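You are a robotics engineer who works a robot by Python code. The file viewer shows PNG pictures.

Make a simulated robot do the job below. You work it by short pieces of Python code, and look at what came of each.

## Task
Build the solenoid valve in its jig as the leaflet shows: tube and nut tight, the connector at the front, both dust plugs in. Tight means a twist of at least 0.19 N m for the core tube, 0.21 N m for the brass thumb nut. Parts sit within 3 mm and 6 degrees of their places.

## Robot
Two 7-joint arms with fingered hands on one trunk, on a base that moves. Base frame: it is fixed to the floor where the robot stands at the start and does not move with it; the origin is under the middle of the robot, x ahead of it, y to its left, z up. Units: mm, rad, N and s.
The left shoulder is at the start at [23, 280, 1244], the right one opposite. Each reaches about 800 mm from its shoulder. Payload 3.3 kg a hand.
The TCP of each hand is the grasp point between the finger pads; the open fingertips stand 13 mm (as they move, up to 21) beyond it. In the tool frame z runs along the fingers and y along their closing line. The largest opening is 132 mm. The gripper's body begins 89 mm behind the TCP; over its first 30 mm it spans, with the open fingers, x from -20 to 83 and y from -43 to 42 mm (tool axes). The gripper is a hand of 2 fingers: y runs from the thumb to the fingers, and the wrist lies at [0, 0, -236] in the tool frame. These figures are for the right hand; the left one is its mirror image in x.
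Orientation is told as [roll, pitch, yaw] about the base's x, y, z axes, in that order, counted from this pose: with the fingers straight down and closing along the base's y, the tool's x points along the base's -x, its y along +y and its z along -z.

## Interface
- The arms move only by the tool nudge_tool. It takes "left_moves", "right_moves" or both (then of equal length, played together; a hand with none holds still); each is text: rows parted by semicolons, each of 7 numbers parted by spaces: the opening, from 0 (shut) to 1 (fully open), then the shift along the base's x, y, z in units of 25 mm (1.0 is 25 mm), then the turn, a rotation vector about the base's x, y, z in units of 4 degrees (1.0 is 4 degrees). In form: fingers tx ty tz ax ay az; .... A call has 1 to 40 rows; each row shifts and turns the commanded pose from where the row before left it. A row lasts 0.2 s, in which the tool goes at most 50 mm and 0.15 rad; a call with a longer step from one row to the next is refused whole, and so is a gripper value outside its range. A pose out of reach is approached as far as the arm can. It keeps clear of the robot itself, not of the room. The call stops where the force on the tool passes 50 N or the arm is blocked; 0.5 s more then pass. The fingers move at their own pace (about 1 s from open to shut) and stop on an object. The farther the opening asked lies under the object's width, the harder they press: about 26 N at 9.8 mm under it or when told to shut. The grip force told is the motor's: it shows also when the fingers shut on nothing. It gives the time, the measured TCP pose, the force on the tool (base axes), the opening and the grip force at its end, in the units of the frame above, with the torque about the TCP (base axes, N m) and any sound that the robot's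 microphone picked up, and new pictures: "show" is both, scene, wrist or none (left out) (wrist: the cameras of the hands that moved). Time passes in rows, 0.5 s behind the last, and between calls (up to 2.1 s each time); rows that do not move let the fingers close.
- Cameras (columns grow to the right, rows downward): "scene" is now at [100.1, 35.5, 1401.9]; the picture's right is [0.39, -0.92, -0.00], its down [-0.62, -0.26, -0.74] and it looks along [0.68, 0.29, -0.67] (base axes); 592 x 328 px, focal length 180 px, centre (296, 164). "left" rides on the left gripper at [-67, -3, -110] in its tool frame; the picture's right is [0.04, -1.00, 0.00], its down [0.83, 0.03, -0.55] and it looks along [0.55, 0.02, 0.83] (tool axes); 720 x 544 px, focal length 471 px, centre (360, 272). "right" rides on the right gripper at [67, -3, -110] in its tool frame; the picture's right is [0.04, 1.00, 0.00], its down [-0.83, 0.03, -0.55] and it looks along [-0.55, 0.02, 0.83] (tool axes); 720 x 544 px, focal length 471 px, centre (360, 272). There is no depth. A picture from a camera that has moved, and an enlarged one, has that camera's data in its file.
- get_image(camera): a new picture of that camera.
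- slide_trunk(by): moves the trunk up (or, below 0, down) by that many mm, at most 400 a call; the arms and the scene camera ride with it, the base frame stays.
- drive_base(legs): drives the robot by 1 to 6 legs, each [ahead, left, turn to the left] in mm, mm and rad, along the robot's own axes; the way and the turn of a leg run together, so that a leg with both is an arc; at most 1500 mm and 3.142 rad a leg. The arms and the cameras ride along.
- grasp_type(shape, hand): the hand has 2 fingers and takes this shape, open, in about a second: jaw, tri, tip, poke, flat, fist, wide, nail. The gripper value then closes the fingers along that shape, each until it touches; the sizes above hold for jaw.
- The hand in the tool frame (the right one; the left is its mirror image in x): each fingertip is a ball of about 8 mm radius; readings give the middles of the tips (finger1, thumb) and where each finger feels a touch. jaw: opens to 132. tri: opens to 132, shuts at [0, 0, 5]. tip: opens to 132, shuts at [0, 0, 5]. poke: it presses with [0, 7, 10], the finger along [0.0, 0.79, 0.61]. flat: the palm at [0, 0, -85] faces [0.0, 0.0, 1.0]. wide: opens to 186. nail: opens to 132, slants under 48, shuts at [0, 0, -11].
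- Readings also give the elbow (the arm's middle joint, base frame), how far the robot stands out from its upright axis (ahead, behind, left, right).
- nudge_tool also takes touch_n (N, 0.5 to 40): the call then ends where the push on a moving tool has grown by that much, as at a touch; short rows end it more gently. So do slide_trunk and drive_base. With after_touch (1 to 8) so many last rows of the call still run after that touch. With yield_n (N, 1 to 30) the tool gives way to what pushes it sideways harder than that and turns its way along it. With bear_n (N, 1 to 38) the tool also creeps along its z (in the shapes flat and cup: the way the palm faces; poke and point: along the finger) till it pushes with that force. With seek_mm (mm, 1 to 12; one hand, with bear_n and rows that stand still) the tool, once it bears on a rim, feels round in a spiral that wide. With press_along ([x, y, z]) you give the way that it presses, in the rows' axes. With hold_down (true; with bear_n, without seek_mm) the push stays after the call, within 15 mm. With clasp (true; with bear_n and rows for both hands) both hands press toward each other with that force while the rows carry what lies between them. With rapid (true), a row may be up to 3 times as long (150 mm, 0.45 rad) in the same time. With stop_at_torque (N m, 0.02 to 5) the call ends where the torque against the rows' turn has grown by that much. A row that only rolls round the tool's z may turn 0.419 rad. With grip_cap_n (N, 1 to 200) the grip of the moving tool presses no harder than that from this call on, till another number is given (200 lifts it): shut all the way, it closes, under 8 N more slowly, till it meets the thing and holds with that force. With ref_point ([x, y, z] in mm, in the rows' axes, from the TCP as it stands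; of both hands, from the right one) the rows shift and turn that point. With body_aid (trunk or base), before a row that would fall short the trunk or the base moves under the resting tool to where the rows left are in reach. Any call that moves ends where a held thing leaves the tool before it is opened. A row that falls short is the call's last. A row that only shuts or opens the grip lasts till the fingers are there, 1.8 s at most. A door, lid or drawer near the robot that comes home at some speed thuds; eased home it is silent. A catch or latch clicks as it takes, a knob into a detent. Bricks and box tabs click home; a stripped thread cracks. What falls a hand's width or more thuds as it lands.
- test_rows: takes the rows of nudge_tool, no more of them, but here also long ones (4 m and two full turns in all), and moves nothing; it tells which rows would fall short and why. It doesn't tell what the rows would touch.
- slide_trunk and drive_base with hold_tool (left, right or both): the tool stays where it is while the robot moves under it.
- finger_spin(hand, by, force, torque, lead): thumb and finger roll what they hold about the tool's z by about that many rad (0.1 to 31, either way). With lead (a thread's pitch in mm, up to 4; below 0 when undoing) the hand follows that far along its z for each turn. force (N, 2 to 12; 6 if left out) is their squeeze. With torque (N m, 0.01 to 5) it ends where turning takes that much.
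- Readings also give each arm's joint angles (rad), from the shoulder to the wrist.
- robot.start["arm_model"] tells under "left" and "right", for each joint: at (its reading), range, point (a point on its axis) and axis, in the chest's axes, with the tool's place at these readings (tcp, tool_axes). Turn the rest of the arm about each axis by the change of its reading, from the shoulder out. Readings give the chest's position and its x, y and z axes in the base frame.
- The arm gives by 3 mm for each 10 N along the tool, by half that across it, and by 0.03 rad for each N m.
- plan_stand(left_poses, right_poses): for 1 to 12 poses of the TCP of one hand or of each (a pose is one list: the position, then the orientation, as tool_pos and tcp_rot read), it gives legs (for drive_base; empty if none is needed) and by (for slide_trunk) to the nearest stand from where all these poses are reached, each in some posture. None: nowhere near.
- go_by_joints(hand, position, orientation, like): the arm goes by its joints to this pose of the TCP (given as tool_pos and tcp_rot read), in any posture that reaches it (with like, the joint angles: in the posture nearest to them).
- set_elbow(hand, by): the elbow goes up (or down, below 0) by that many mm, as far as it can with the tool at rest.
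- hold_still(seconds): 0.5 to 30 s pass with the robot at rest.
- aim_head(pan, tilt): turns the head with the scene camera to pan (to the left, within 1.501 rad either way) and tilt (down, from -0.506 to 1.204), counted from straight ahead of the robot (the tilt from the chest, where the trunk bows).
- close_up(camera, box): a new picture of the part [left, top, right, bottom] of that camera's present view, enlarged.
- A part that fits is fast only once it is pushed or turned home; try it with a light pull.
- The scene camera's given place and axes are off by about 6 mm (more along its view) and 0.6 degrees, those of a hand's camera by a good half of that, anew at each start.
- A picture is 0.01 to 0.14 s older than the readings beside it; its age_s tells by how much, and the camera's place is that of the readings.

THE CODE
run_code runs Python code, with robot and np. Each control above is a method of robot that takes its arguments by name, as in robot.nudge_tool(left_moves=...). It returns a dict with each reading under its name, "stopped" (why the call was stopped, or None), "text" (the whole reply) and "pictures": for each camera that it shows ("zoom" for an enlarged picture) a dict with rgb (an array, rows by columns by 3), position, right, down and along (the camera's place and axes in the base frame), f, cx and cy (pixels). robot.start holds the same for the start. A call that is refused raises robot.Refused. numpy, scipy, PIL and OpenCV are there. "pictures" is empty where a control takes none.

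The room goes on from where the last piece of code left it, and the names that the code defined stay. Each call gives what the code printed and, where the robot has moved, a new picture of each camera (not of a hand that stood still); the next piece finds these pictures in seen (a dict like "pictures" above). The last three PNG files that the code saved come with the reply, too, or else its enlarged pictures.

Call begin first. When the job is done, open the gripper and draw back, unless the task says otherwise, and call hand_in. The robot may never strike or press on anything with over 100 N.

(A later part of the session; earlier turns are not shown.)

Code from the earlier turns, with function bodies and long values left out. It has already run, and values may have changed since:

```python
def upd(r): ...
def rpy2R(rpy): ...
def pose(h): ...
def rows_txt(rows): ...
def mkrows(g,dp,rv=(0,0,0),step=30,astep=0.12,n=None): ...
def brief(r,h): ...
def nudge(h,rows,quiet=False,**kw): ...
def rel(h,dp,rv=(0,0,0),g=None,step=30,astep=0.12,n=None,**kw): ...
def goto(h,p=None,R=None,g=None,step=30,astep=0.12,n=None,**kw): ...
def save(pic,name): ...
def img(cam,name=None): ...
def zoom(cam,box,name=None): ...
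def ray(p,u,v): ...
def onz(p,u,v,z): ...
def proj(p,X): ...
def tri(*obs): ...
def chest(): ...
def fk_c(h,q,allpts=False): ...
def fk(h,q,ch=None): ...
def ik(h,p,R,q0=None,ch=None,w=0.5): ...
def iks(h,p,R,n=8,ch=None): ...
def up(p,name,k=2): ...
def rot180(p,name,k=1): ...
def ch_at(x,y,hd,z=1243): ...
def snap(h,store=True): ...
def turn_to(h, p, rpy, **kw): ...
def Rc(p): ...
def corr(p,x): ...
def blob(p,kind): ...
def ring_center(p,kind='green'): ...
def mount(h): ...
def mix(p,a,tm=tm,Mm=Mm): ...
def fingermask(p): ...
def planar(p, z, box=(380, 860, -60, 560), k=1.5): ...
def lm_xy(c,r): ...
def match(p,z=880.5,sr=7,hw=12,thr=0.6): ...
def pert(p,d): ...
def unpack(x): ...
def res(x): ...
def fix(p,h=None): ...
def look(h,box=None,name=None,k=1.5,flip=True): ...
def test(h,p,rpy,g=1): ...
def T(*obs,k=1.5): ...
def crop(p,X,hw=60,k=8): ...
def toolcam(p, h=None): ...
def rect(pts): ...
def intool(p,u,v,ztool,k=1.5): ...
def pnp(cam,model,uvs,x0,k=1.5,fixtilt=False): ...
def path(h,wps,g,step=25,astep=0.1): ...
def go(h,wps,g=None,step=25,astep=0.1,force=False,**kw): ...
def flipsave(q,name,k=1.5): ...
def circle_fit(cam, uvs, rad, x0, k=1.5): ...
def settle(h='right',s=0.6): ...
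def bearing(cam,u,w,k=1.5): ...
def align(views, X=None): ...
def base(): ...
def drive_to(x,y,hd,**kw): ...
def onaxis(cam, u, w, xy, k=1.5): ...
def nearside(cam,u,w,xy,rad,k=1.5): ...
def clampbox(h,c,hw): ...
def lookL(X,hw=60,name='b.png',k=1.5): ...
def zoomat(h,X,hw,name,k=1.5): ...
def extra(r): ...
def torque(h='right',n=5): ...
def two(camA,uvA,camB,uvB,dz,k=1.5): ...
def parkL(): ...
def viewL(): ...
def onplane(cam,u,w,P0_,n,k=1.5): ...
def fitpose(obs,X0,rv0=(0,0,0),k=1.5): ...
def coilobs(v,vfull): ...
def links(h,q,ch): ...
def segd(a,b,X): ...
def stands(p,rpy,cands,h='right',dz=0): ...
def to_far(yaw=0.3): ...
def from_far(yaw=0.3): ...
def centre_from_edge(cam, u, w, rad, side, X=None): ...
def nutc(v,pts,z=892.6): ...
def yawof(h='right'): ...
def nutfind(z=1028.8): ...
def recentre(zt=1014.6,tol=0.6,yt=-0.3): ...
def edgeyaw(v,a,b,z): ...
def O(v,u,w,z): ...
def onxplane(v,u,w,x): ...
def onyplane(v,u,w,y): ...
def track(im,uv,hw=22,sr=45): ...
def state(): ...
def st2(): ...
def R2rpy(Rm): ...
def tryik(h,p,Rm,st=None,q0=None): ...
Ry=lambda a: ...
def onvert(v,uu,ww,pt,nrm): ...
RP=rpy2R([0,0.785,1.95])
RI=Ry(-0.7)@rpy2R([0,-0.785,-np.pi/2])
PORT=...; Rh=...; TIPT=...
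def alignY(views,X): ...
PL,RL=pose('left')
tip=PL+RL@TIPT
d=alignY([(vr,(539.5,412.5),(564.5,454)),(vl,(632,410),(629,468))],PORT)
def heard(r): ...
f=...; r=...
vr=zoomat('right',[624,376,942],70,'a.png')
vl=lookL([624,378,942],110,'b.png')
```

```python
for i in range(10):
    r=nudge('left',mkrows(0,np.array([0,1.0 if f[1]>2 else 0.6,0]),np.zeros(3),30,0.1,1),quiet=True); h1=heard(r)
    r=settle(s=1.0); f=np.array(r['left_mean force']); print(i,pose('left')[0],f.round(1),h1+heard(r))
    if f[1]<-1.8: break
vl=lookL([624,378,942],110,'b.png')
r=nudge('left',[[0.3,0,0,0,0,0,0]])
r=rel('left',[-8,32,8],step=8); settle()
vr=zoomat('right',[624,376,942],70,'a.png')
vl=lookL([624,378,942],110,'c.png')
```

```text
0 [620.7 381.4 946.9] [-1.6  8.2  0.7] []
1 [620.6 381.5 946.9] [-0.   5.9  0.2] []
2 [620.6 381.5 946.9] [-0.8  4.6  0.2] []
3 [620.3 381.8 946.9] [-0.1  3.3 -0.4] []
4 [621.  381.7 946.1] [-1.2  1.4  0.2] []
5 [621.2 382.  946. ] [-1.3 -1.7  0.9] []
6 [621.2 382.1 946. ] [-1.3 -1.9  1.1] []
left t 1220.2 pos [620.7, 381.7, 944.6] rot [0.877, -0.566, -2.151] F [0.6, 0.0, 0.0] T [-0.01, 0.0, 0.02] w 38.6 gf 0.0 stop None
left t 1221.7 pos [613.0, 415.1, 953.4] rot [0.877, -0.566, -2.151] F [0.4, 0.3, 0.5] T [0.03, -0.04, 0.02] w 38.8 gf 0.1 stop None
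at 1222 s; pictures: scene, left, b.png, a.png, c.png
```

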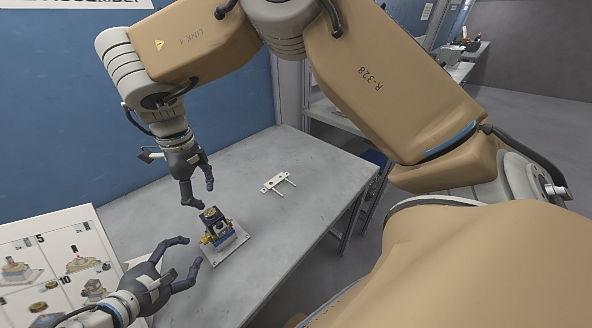

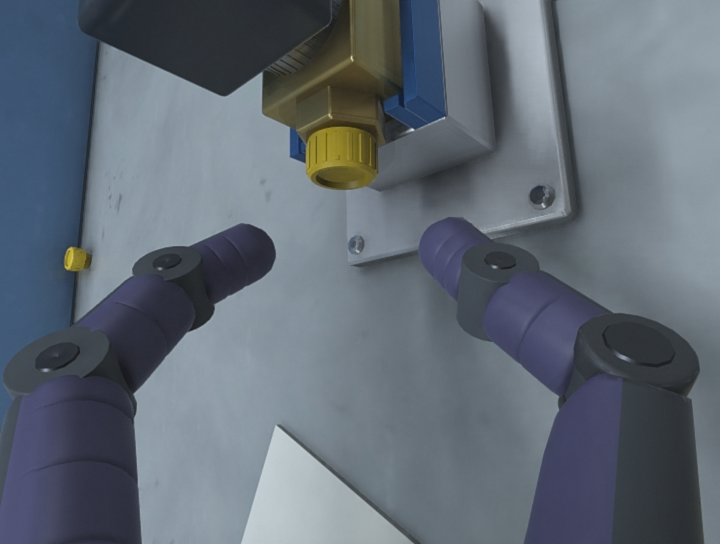

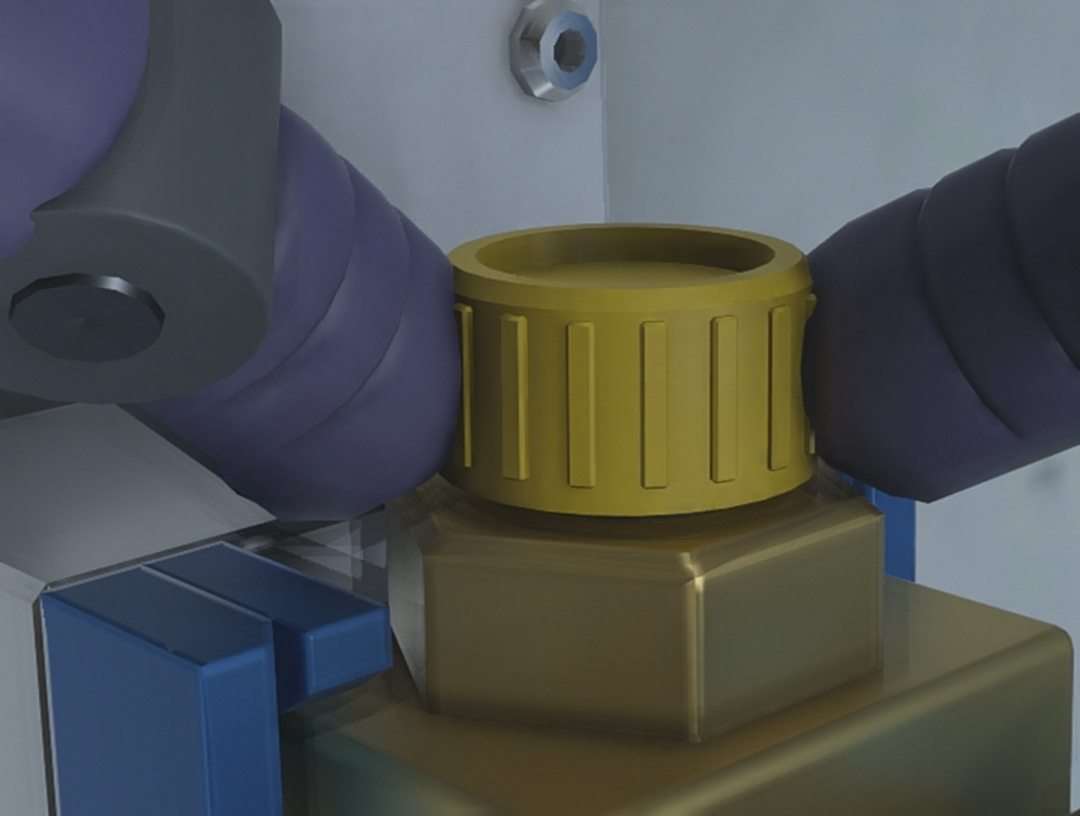

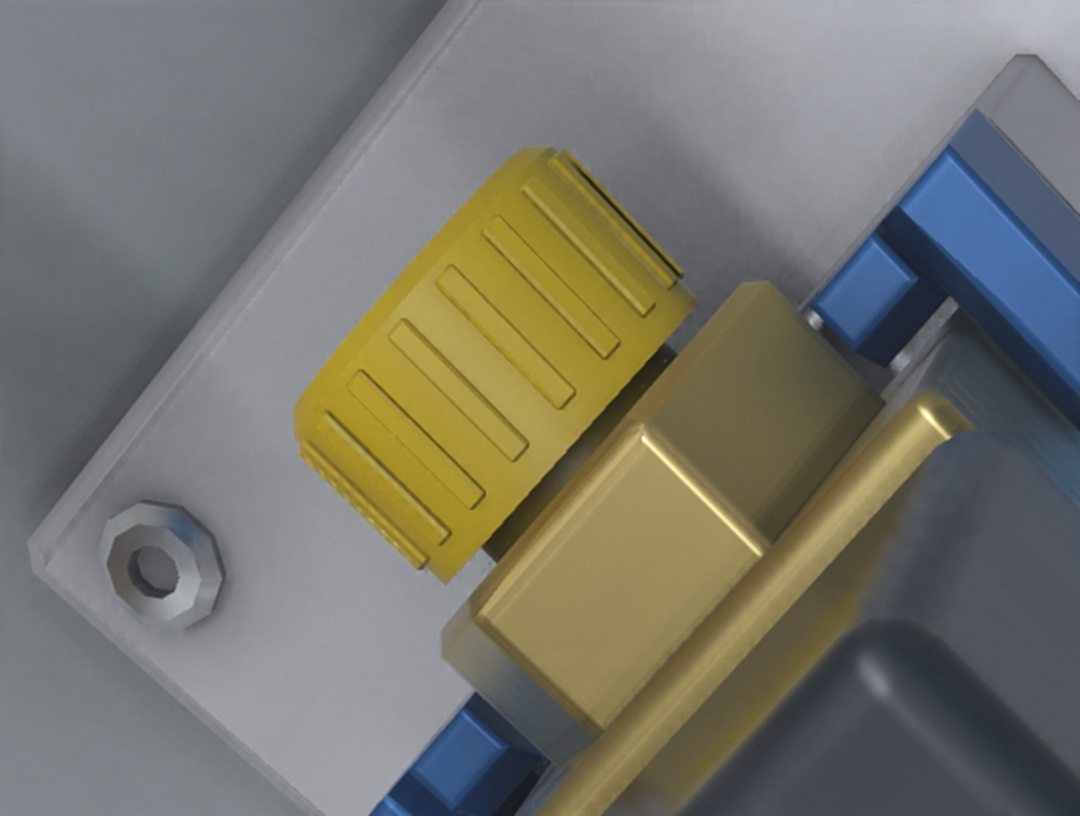

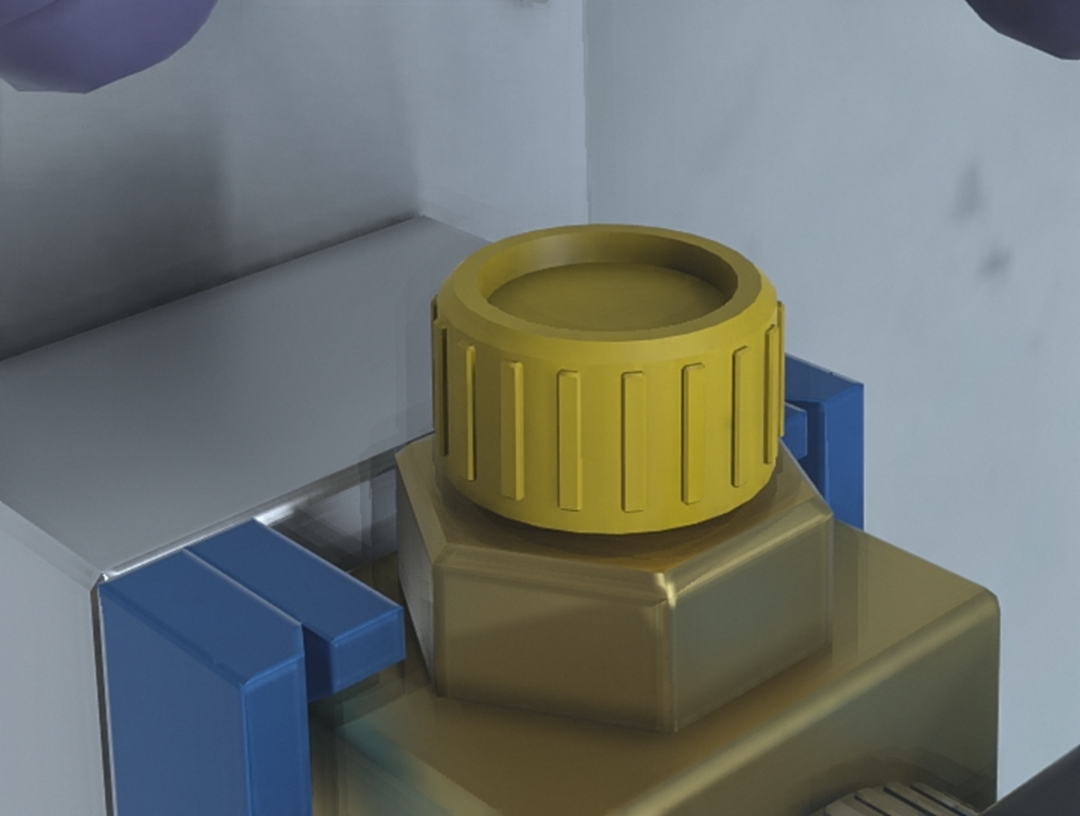

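```python
r=go('left',[([560,430,962],RI),([540,440,965],Rh),([520,455,960],RP),([512,500,1000],[0,0.48,2.25])],g=0.3,step=14,astep=0.1)
r=parkL()
r=go('right',[([610,280,1075],[0,0,2.8]),([615,240,1060],[0,0,np.pi/2]),([620,235,975],[0,-0.1,np.pi/2])],g=0.7,step=16,astep=0.12); settle()
vp3=zoomat('right',[624,300,942],70,'a.png')
r=go('right',[([622,240,935],[0,-0.7,np.pi/2])],step=10,astep=0.08); settle()
vp4=zoomat('right',[624,300,942],70,'b.png')
print(pose('right')[0])
```

```text
left t 1230.0 pos [510.9, 498.7, 1000.2] rot [0.0, 0.482, 2.254] F [0.1, 0.8, 0.5] T [0.0, -0.01, -0.02] w 38.6 gf 0.0 stop None
left t 1233.2 pos [499.4, 699.4, 1158.9] rot [0.004, -0.006, 3.095] F [-1.2, -0.9, -0.6] T [0.01, 0.0, 0.01] w 104.5 gf 0.0 stop None
right t 1239.0 pos [618.5, 234.4, 971.7] rot [0.003, -0.095, 1.568] F [0.1, 0.1, 0.1] T [0.04, -0.01, 0.0] w 89.7 gf 0.0 stop None
right t 1242.1 pos [623.7, 241.8, 936.7] rot [-0.003, -0.701, 1.573] F [-0.6, -0.1, 0.5] T [0.0, -0.03, 0.02] w 89.7 gf 0.0 stop None
[623.7 241.8 936.8]
at 1243 s; pictures: scene, right, left, a.png, b.png
```

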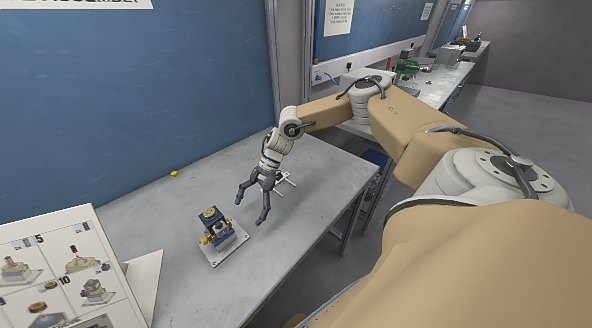

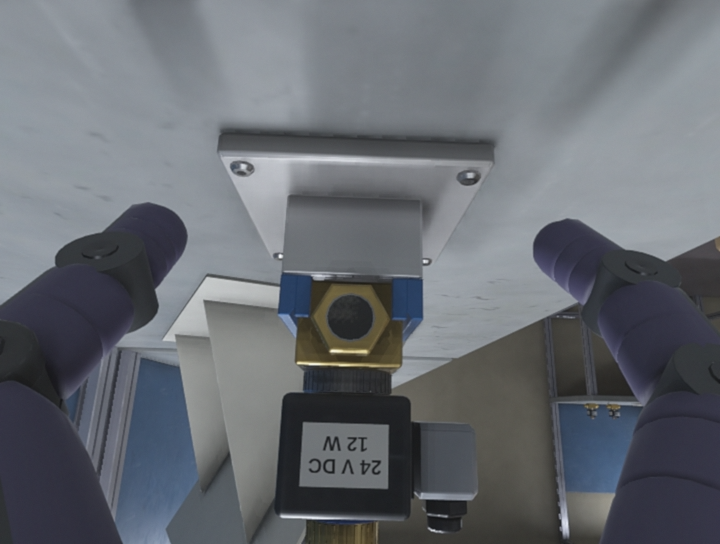

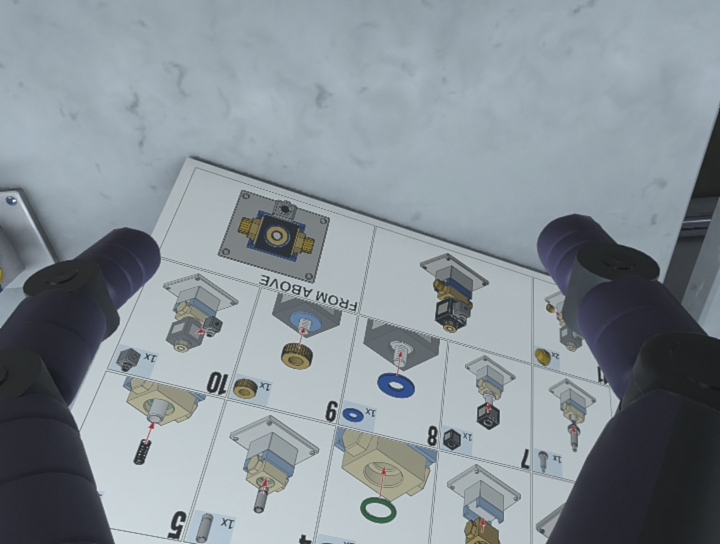

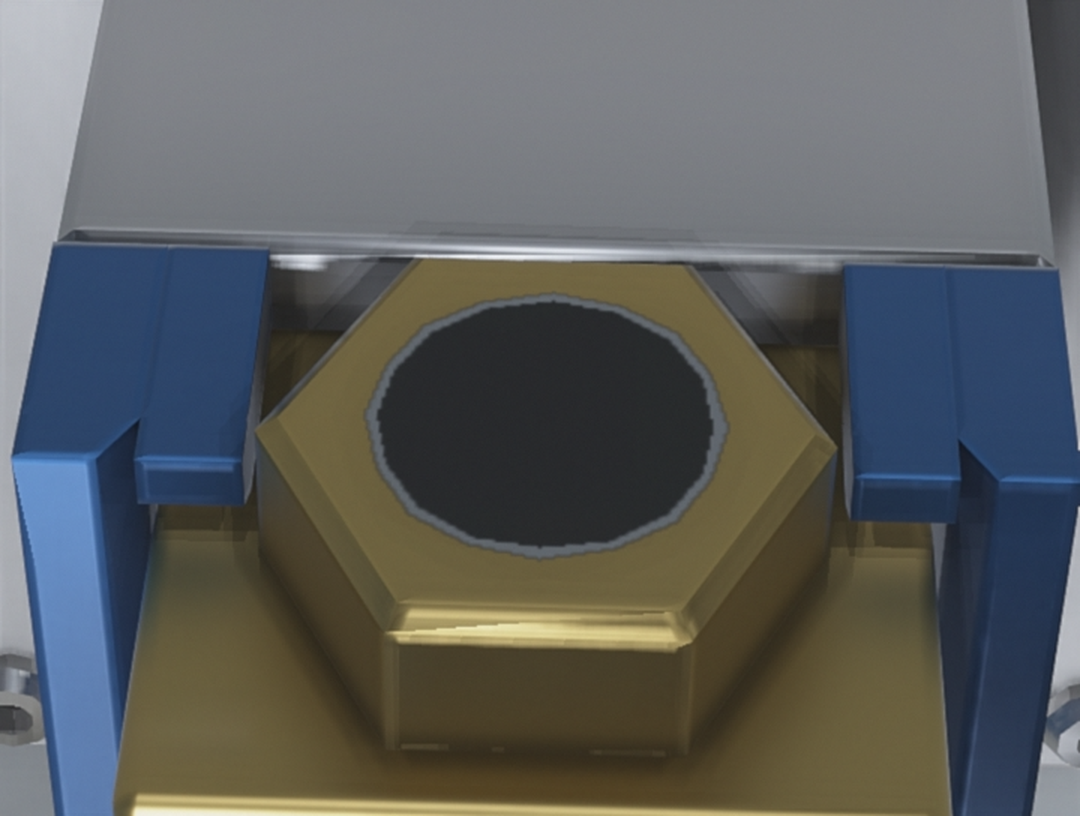

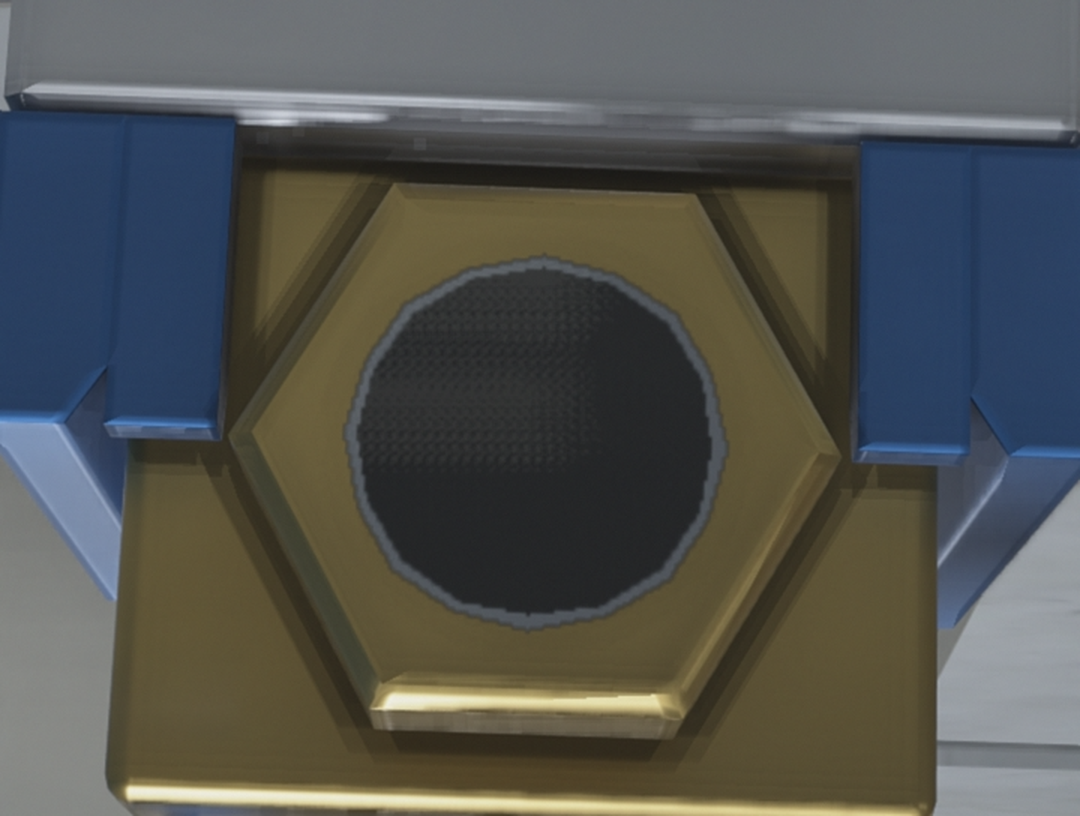

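```python
PORTR=T((vp3,546,423),(vp4,536,442)); print(PORTR); PORTR=PORTR[0]
print('decal dia',np.linalg.norm(onyplane(vp4,343,434,PORTR[1])-onyplane(vp4,728,449,PORTR[1])))
r=go('right',[([615,215,990],[0,-0.2,np.pi/2]),([580,120,1035],[0,0,0.9]),([535,-10,1045],[0,0,0])],g=0.5,step=18,astep=0.1)
r=drive_to(202,434,0.6)
r=drive_to(285,410,base()[2],touch_n=10)
r=go('right',[([900,290,1020],[0,-0.1,0.35]),([985,315,965],[0,-0.25,0.3])],step=16,astep=0.08); settle()
P,R=pose('right'); print(P)
vq1=zoomat('right',[1036.7,332.3,892],80,'a.png')
```

```text
(array([624.097, 299.18 , 943.641]), [0.4, 0.4])
decal dia 18.84411116838451
right t 1248.1 pos [533.5, -10.6, 1045.0] rot [0.002, 0.003, 0.001] F [-0.2, -0.5, 0.2] T [0.03, -0.01, 0.04] w 66.3 gf 0.1 stop None
base [199.4, 428.0, 0.606] None L [291.4, 814.2, 1161.5] R [728.9, 257.8, 1046.1] [0.002, 0.003, 0.621]
base [289.9, 414.4, 0.606] None L [377.5, 796.9, 1161.2] R [816.3, 239.5, 1045.4] [0.001, 0.003, 0.618]
right t 1256.4 pos [985.9, 315.8, 965.6] rot [0.001, -0.25, 0.3] F [-0.2, 0.7, -1.2] T [0.01, -0.01, 0.0] w 66.3 gf 0.0 stop None
[986.1 315.8 965.8]
at 1257 s; pictures: scene, right, left, a.png
```

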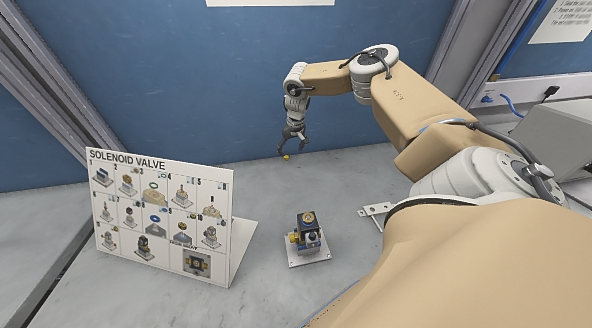

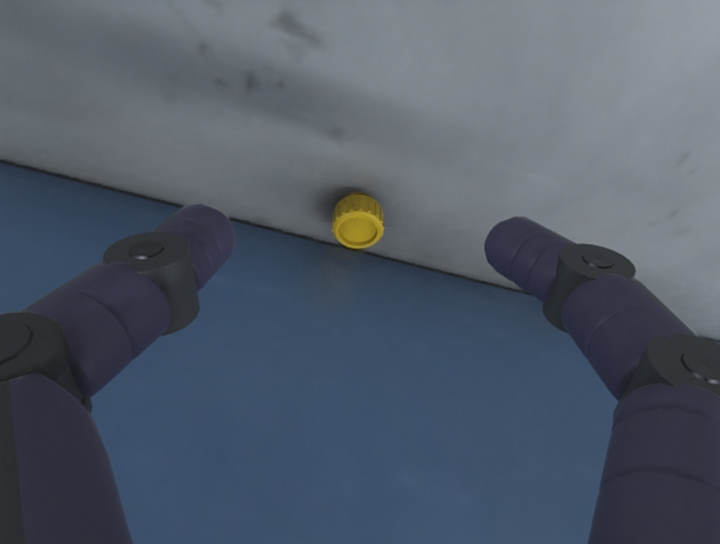

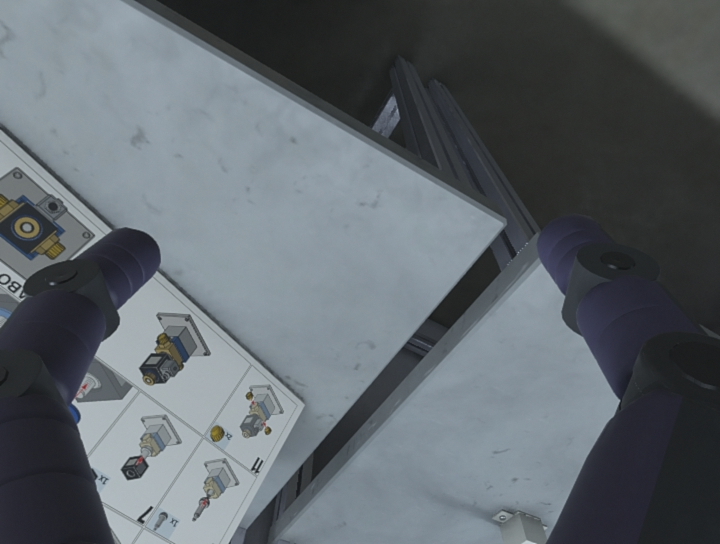

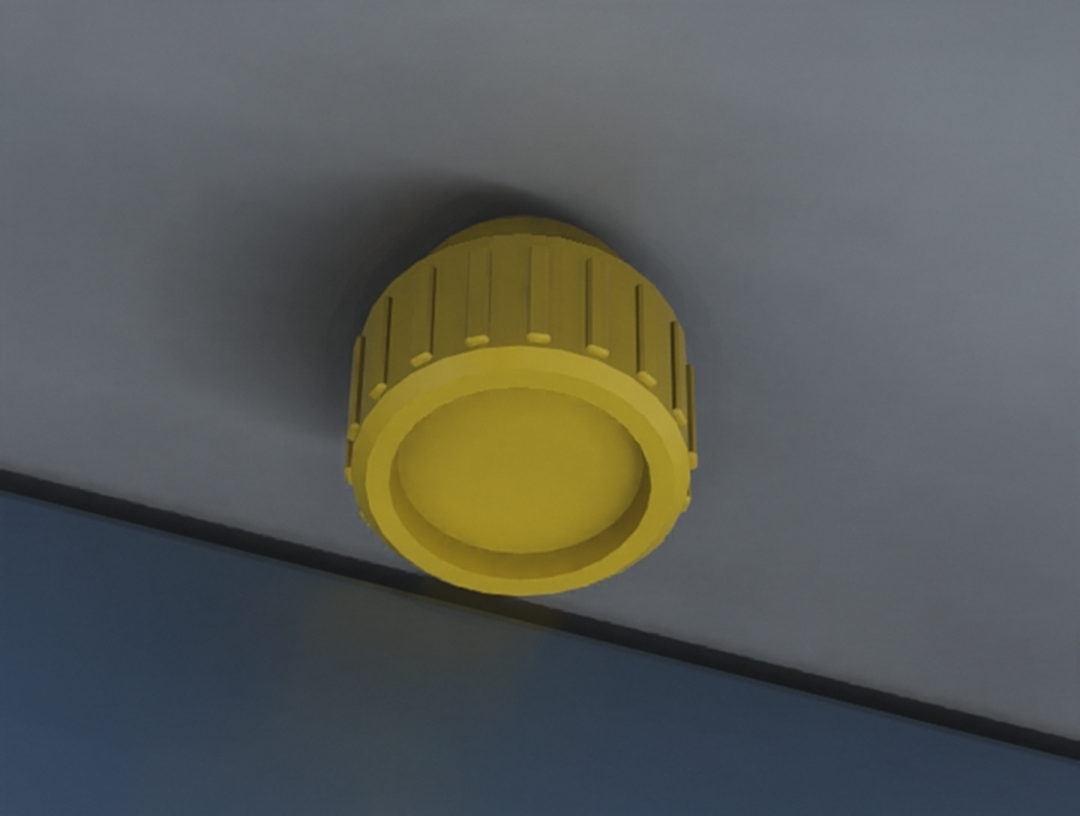

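```python
Q2=O(vq1,520,482,899.5); print(Q2)
RP2=rpy2R([0,-0.785,0.3]); z2=RP2[:,2]
TP2=np.array([Q2[0],Q2[1],894.7])-4.7*z2
r=go('right',[(TP2-30*z2+[0,0,8],RP2)],g=0.34,step=10,astep=0.07); settle()
vq2=zoomat('right',Q2-[0,0,6],90,'a.png'); print(pose('right')[0])
```

```text
[1036.662  330.737  899.5  ]
right t 1258.9 pos [1012.0, 322.7, 925.4] rot [0.004, -0.779, 0.296] F [-0.3, -0.3, 0.4] T [-0.01, -0.03, 0.01] w 44.0 gf 0.0 stop None
[1012.4  322.9  925.5]
at 1259 s; pictures: scene, right, a.png
```

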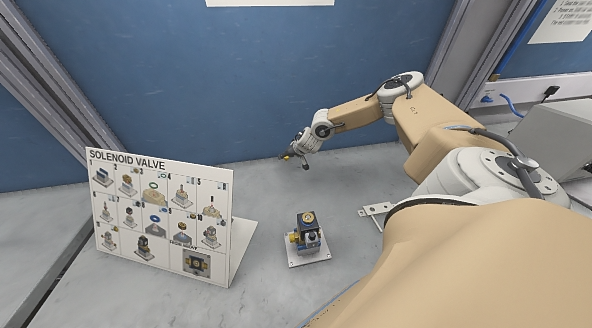

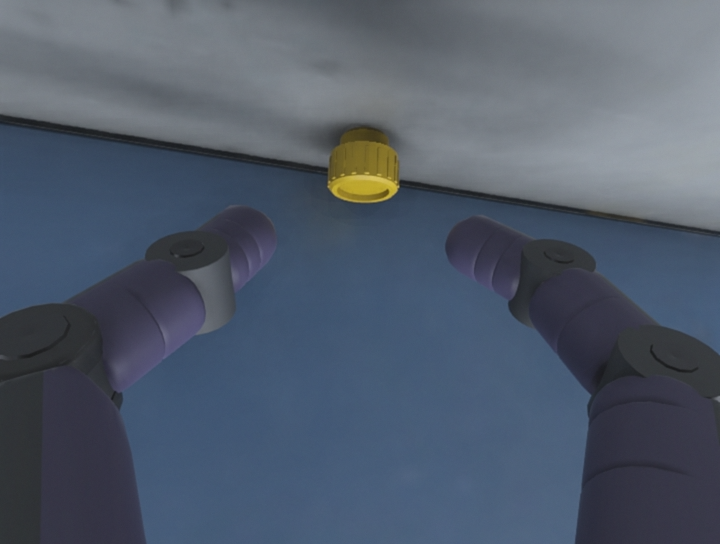

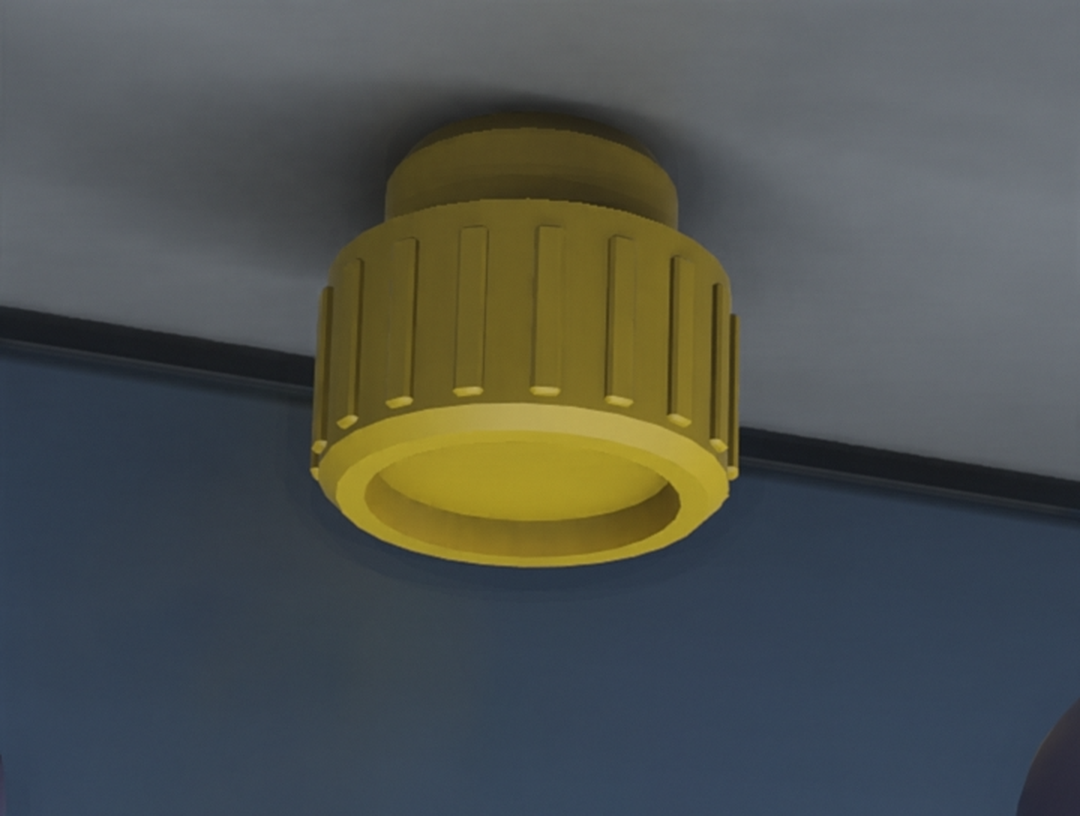

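```python
Q=T((vq1,520,482),(vq2,523,500)); print(Q); Q2=Q[0]
TP2=np.array([Q2[0],Q2[1],Q2[2]-4.7])-4.7*z2-0.4*RP2[:,1]*0
r=go('right',[(TP2+[0,0,2]-4*z2,RP2),(TP2,RP2)],step=7,touch_n=3); r=settle()
P,R=pose('right'); print(P,TP2,r['right_fingertips'])
vq3=zoomat('right',P+4.7*z2,110,'a.png')
```

```text
(array([1037.881,  330.715,  898.267]), [0.41, 0.41])
right t 1261.4 pos [1034.0, 330.4, 896.7] rot [0.002, -0.786, 0.299] F [-0.4, 0.8, 0.2] T [0.02, -0.02, 0.01] w 44.3 gf 0.1 stop None
[1033.9  330.2  896.6] [1034.708  329.733  896.891] [[-0.1, 30.9, 4.5], [-0.5, -30.9, 4.9]]
at 1262 s; pictures: scene, right, a.png
```

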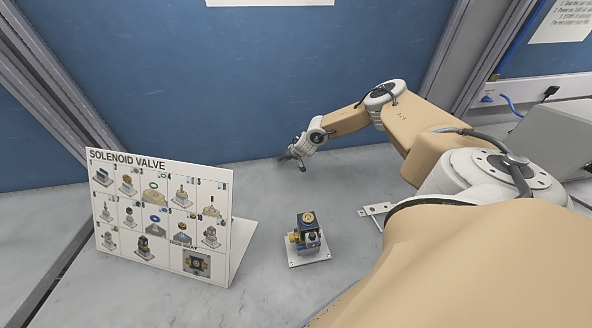

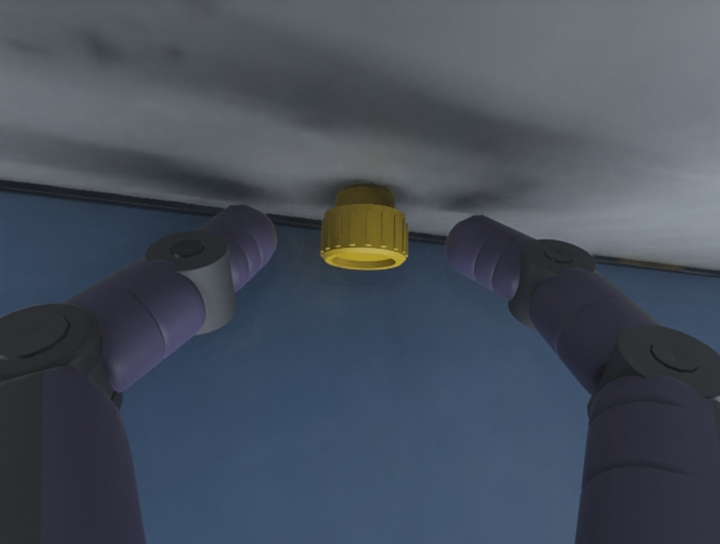

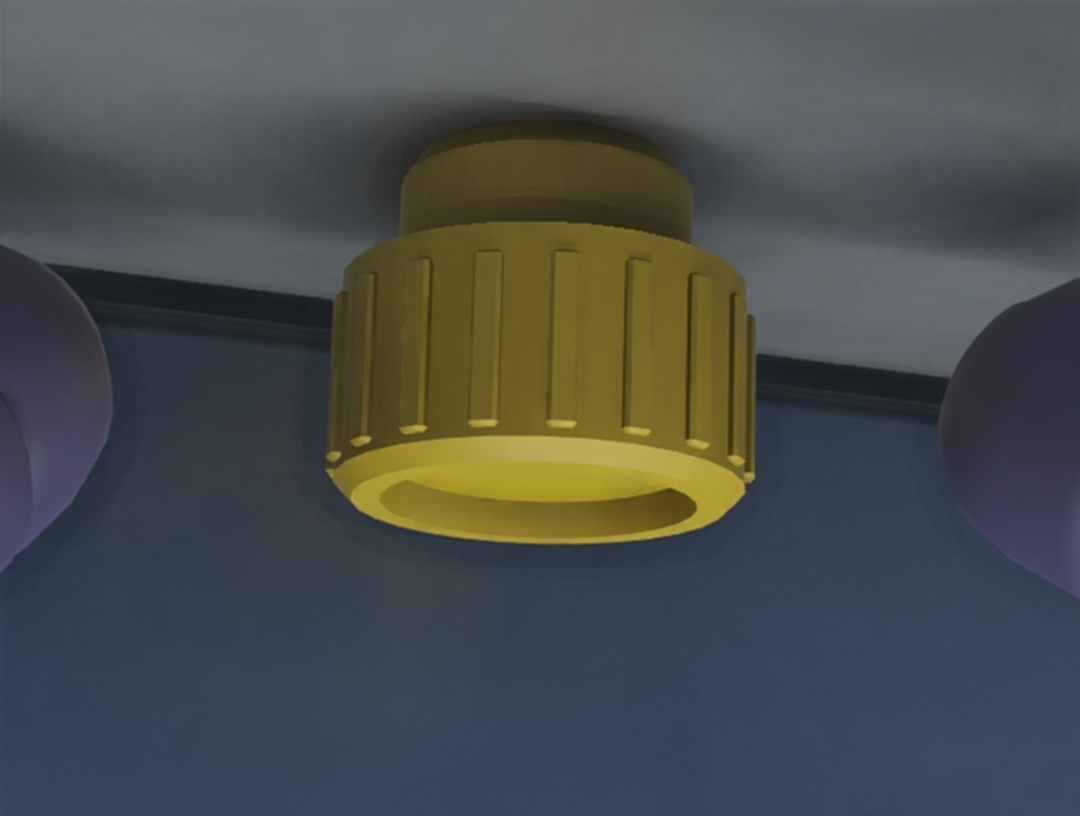

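```python
def bysize(v,a,b,dia):
    o,d1=ray(v,a[0]/1.5,a[1]/1.5); _,d2=ray(v,b[0]/1.5,b[1]/1.5); d1=d1/np.linalg.norm(d1); d2=d2/np.linalg.norm(d2)
    ang=np.arccos(d1@d2); m=(d1+d2)/np.linalg.norm(d1+d2); return o+m*(dia/2)/np.tan(ang/2)
def sizeat(v,a,b,X):
    o,d1=ray(v,a[0]/1.5,a[1]/1.5); _,d2=ray(v,b[0]/1.5,b[1]/1.5); d1=d1/np.linalg.norm(d1); d2=d2/np.linalg.norm(d2)
    return 2*np.linalg.norm(X-o)*np.tan(np.arccos(d1@d2)/2)
ring=np.mean([sizeat(vq1,(390,477),(651,487),Q2),sizeat(vq2,(365,494),(680,506),Q2)]); print('ring',ring,sizeat(vq1,(390,477),(651,487),Q2), 'stem',sizeat(vq2,(386,200),(678,210),Q2-[0,0,16]))
X=bysize(vq3,(380,497),(697,508),ring); print(X,'in tool',R.T@(X-P))
want=P+R@[0,0,4.7]+[0,0,4.7]; d=X-want; print(d)
if np.linalg.norm(d)>0.6: r=rel('right',np.clip(d,-2,2)*0.9,n=2,touch_n=3); settle()
r=nudge('right',[[0.2,0,0,0,0,0,0]],grip_cap_n=4); settle()
vq4=zoomat('right',pose('right')[0]+4.7*z2,110,'a.png')
r=nudge('right',[[0,0,0,0,0,0,0]],grip_cap_n=4)
r=nudge('right',[[0,0,0,0,0,0,0]]*4,grip_cap_n=15); r=settle()
Pg,Rg=pose('right'); print(Pg,r['right_fingertips'],r.get('right_touch'))
r=rel('right',[-10,-3,30],step=8); settle(); P,R=pose('right')
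vq5=zoomat('right',P+4.7*z2,110,'b.png')
```

```text
ring 17.311051637662963 17.2882608312458 stem 16.35498326921611
[1036.404  330.91   898.605] in tool [-3.258 -0.06   0.424]
[-0.671 -0.278  0.627]
right t 1262.7 pos [1033.2, 329.6, 896.8] rot [0.002, -0.786, 0.297] F [-0.1, 0.0, -1.1] T [0.01, 0.03, -0.01] w 44.3 gf 0.0 stop None
right t 1264.4 pos [1033.3, 329.7, 896.9] rot [0.002, -0.786, 0.297] F [-0.7, 0.2, -0.5] T [0.03, 0.03, 0.01] w 27.6 gf 0.0 stop None
right t 1266.1 pos [1033.2, 329.7, 896.9] rot [0.002, -0.786, 0.297] F [-0.1, -0.3, 0.4] T [0.02, 0.05, 0.0] w 18.4 gf 4.2 stop None
right t 1267.1 pos [1033.2, 329.6, 896.8] rot [0.002, -0.786, 0.299] F [0.7, 0.4, 0.3] T [0.0, -0.01, -0.01] w 19.0 gf 15.1 stop None
[1033.3  329.7  896.8] [[0.4, 16.2, 4.6], [0.3, -17.3, 4.1]] [[-1.7, 10.8, 5.4], [-1.1, -12.2, 4.9]]
right t 1269.0 pos [1024.1, 326.6, 928.2] rot [0.0, -0.786, 0.298] F [0.6, 0.4, 0.3] T [0.02, 0.0, 0.0] w 19.0 gf 15.3 stop None
at 1270 s; pictures: scene, right, a.png, b.png
```

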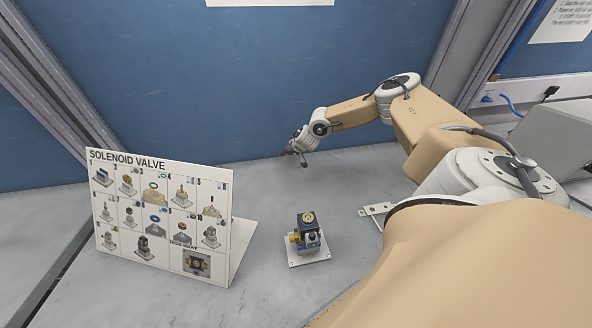

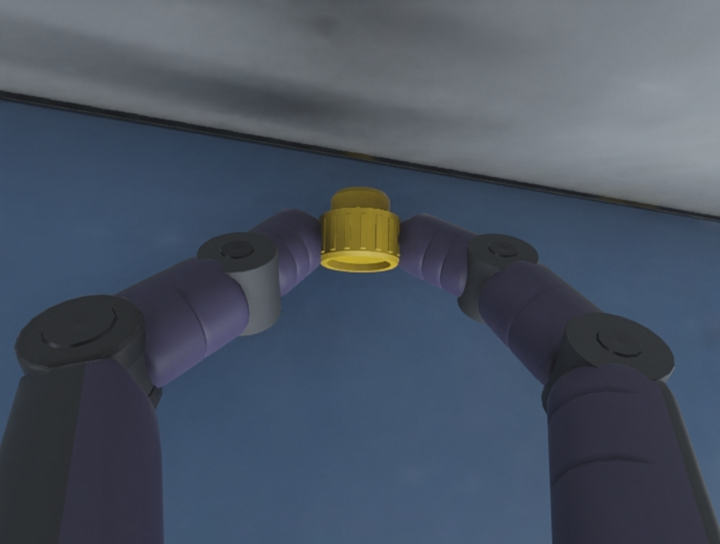

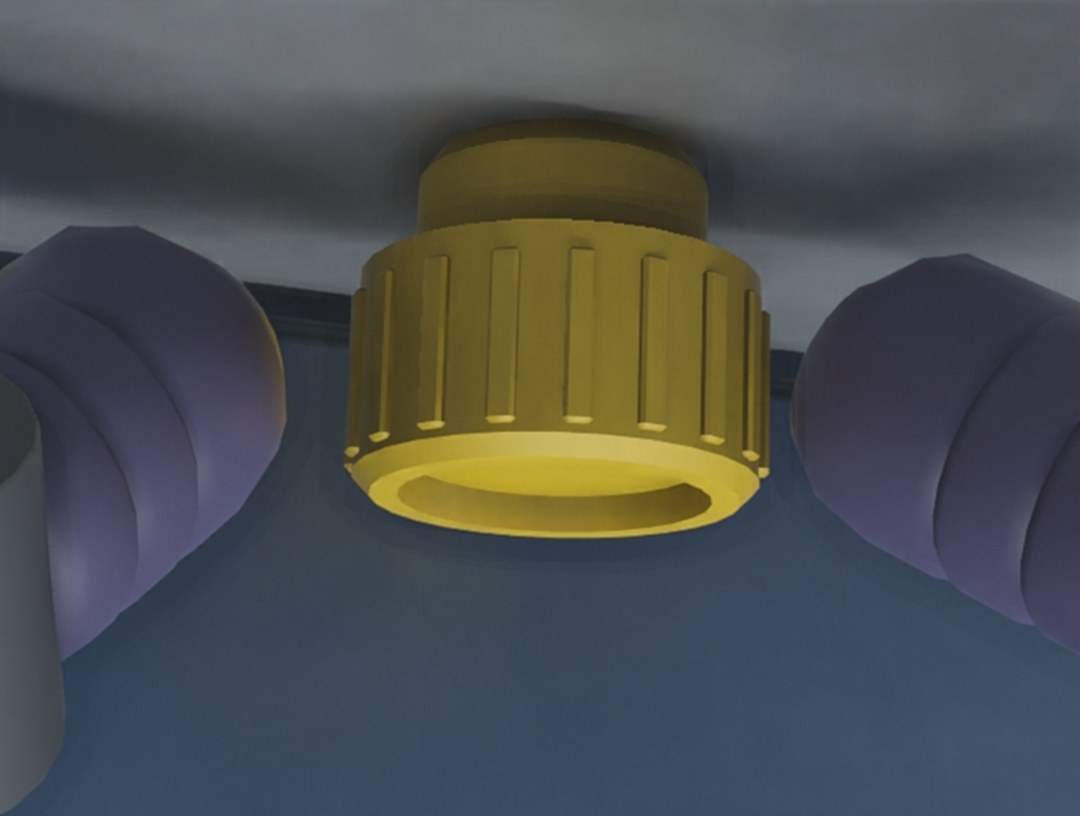

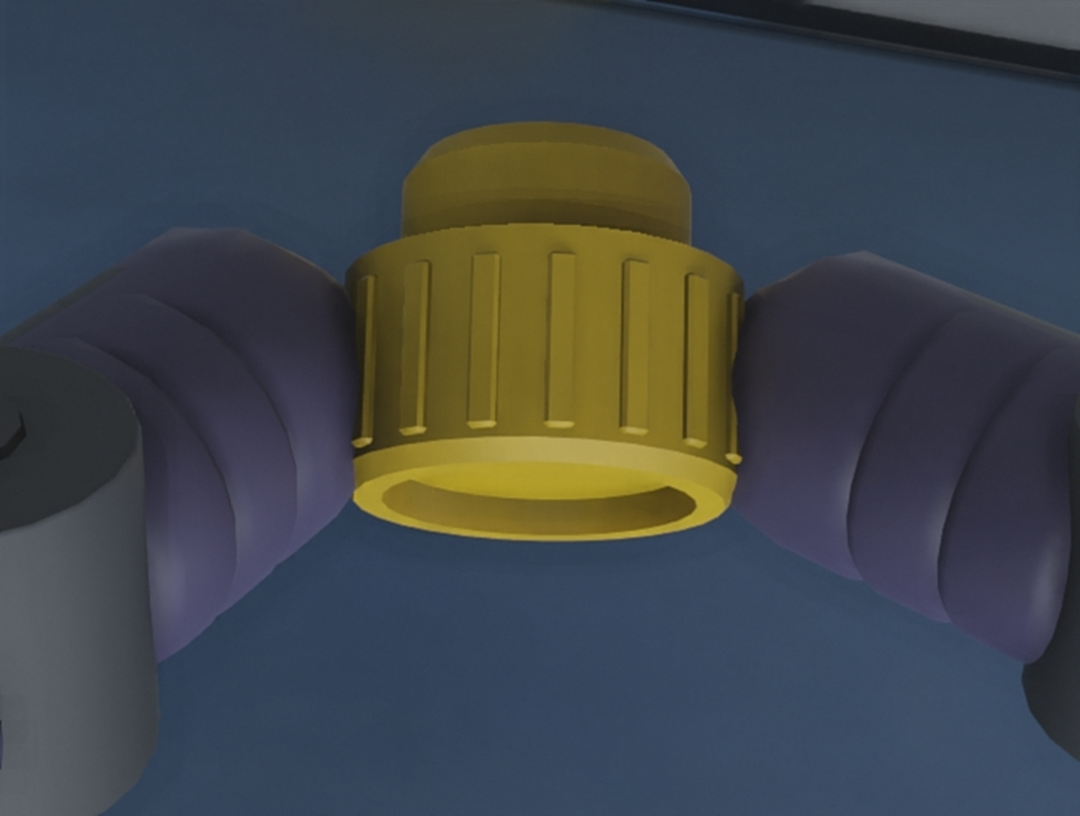

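```python
X=bysize(vq5,(382,495),(697,506),ring); PT2=R.T@(X-P); AX2=Rg.T@np.array([0,0,-1.0]); TIP2=PT2+19.3*AX2
Xs=bysize(vq5,(402,205),(691,215),16.3); print('top',PT2,'axis',AX2,'tip',TIP2,'stem pt',R.T@(Xs-P),'expected',PT2+16*AX2)
r=go('right',[([950,300,985],[0,-0.4,0.4]),([830,240,1045],[0,0,0.6])],step=16,astep=0.08)
r=drive_to(202,420,base()[2])
r=upd(robot.drive_base(legs=[[0,0,float(-base()[2])]])); print(base(),r['stopped']); brief(r,'right')
ch=ch_at(*base(),1246); qR=np.array(r['right_joint angles']); print(qR)
for ph in [0,-0.3,-0.6]:
    RI2=Ry(ph)@rpy2R([0,0.785,-np.pi/2]); print((RI2@AX2).round(3))
    q=qR
    for p_,Rm in [([570,100,1020],rpy2R([0,0.2,-0.8])),([610,200,980],Ry(ph)@rpy2R([0,0.6,-1.4])),([624,285,946],RI2)]:
        q=tryik('right',p_,Rm,q0=q)
```

```text
top [-3.418 -0.088  0.889] axis [ 0.708 -0.001  0.707] tip [10.237 -0.116 14.528] stem pt [ 8.413 -0.245 12.779] expected [ 7.902 -0.111 12.196]
right t 1273.4 pos [831.3, 240.4, 1045.8] rot [0.004, 0.001, 0.606] F [0.4, 0.0, 0.5] T [0.0, -0.01, 0.01] w 19.0 gf 15.0 stop None
base [199.8, 417.0, 0.604] None L [289.4, 802.2, 1161.2] R [741.8, 244.7, 1045.9] [-0.001, 0.0, 0.604]
[201.    419.2    -0.001] None
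right t 1277.0 pos [548.3, -33.5, 1045.0] rot [0.005, 0.0, -0.001] F [-0.3, 0.5, -0.1] T [-0.02, 0.02, 0.01] w 19.0 gf 14.8 stop None
[ 2.431  1.016 -2.37   1.805 -1.436  0.386  0.642]
[-0.001  1.     0.   ]
right [570, 100, 1020] [ 0.   0.2 -0.8] q [ 2.19  0.72 -2.25  1.74 -1.22  0.59  1.74] err 0.0 mg 0.25 leaf [590, 441, 413] elbow [ 426.  -39. 1363.] wrist [ 603.   66. 1252.]
right [610, 200, 980] [-0.   0.6 -1.4] q [ 1.71  0.81 -1.81  1.56 -1.05  0.58  2.27] err 0.0 mg 0.41 leaf [582, 422, 314] elbow [ 445.  -54. 1267.] wrist [ 633.   68. 1175.]
right [624, 285, 946] [ 0.    0.79 -1.57] q [ 1.31  0.75 -1.42  1.56 -0.96  0.35  2.41] err 0.0 mg 0.51 leaf [569, 376, 237] elbow [ 449.  -41. 1186.] wrist [ 624.  118. 1113.]
[-0.001  1.    -0.   ]
right [570, 100, 1020] [ 0.   0.2 -0.8] q [ 2.19  0.72 -2.25  1.74 -1.22  0.59  1.74] err 0.0 mg 0.25 leaf [590, 441, 413] elbow [ 426.  -39. 1363.] wrist [ 603.   66. 1252.]
right [610, 200, 980] [ 0.34  0.52 -1.22] q [ 1.55  1.02 -1.57  1.89 -0.98  0.22  2.23] err 0.0 mg 0.49 leaf [592, 435, 314] elbow [ 402.  -95. 1239.] wrist [ 574.   68. 1173.]
right [624, 285, 946] [ 0.41  0.74 -1.28] q [ 1.09  0.87 -1.22  1.83 -0.86  0.05  2.25] err 0.0 mg 0.61 leaf [586, 388, 237] elbow [ 412.  -68. 1155.] wrist [ 575.  118. 1106.]
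[-0.001  1.    -0.001]
right [570, 100, 1020] [ 0.   0.2 -0.8] q [ 2.19  0.72 -2.25  1.74 -1.22  0.59  1.74] err 0.0 mg 0.25 leaf [590, 441, 413] elbow [ 426.  -39. 1363.] wrist [ 603.   66. 1252.]
right [610, 200, 980] [ 0.65  0.4  -1.08] q [ 1.26  1.17 -1.34  2.13 -0.83 -0.1   2.07] err 0.0 mg 0.38 leaf [592, 453, 314] elbow [ 359. -120. 1208.] wrist [ 519.   68. 1154.]
right [624, 285, 946] [ 0.77  0.62 -1.06] q [ 0.77  0.93 -0.99  2.   -0.7  -0.18  1.94] err 0.0 mg 0.51 leaf [591, 403, 237] elbow [ 369.  -81. 1116.] wrist [ 530.  118. 1084.]
at 1277 s; pictures: scene, right, left
```

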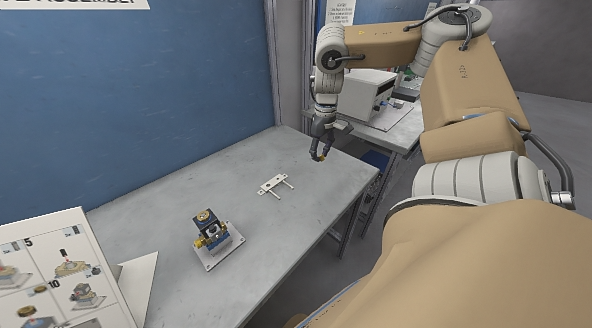

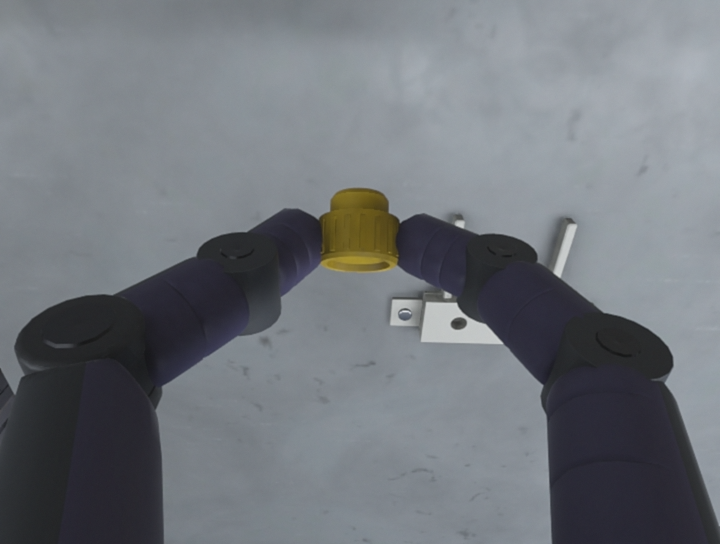

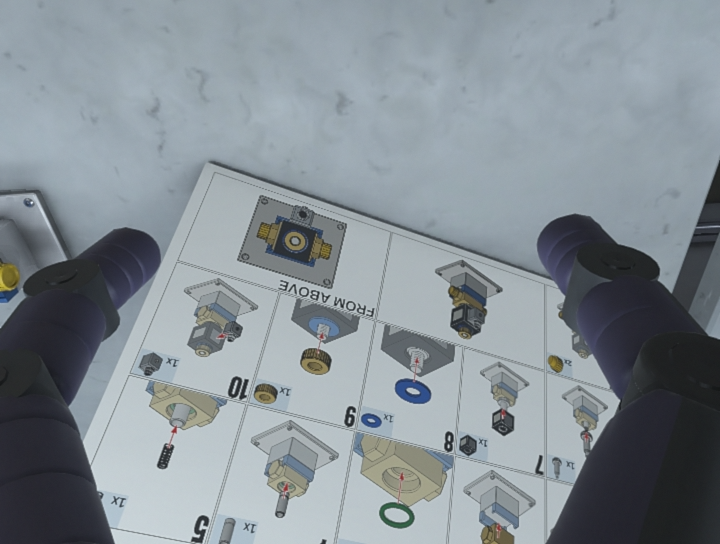

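```python
RI2=rpy2R([0,0.785,-np.pi/2]); TIP2=PT2+19.3*AX2+np.array([0.2,0,0.2])
PORTR=np.array([624.0,299.6,943.0])
PI2=PORTR+[0,-15,0]-RI2@TIP2; print(PI2)
r=go('right',[([570,100,1020],[0,0.2,-0.8]),([612,200,975],[0,0.6,-1.4]),(PI2+[0,-20,3],RI2),(PI2,RI2)],step=14,astep=0.08); settle()
P,R=pose('right'); print(P+R@TIP2,R@AX2)
vr=zoomat('right',[624,292,943],100,'a.png')
```

```text
[624.116 266.807 946.041]
right t 1283.1 pos [624.5, 267.1, 946.3] rot [-0.002, 0.785, -1.564] F [0.1, -0.6, -0.2] T [0.02, -0.03, -0.01] w 18.9 gf 15.6 stop None
[624.334 284.691 943.159] [-0.01  1.    0.  ]
at 1284 s; pictures: scene, right, a.png
```

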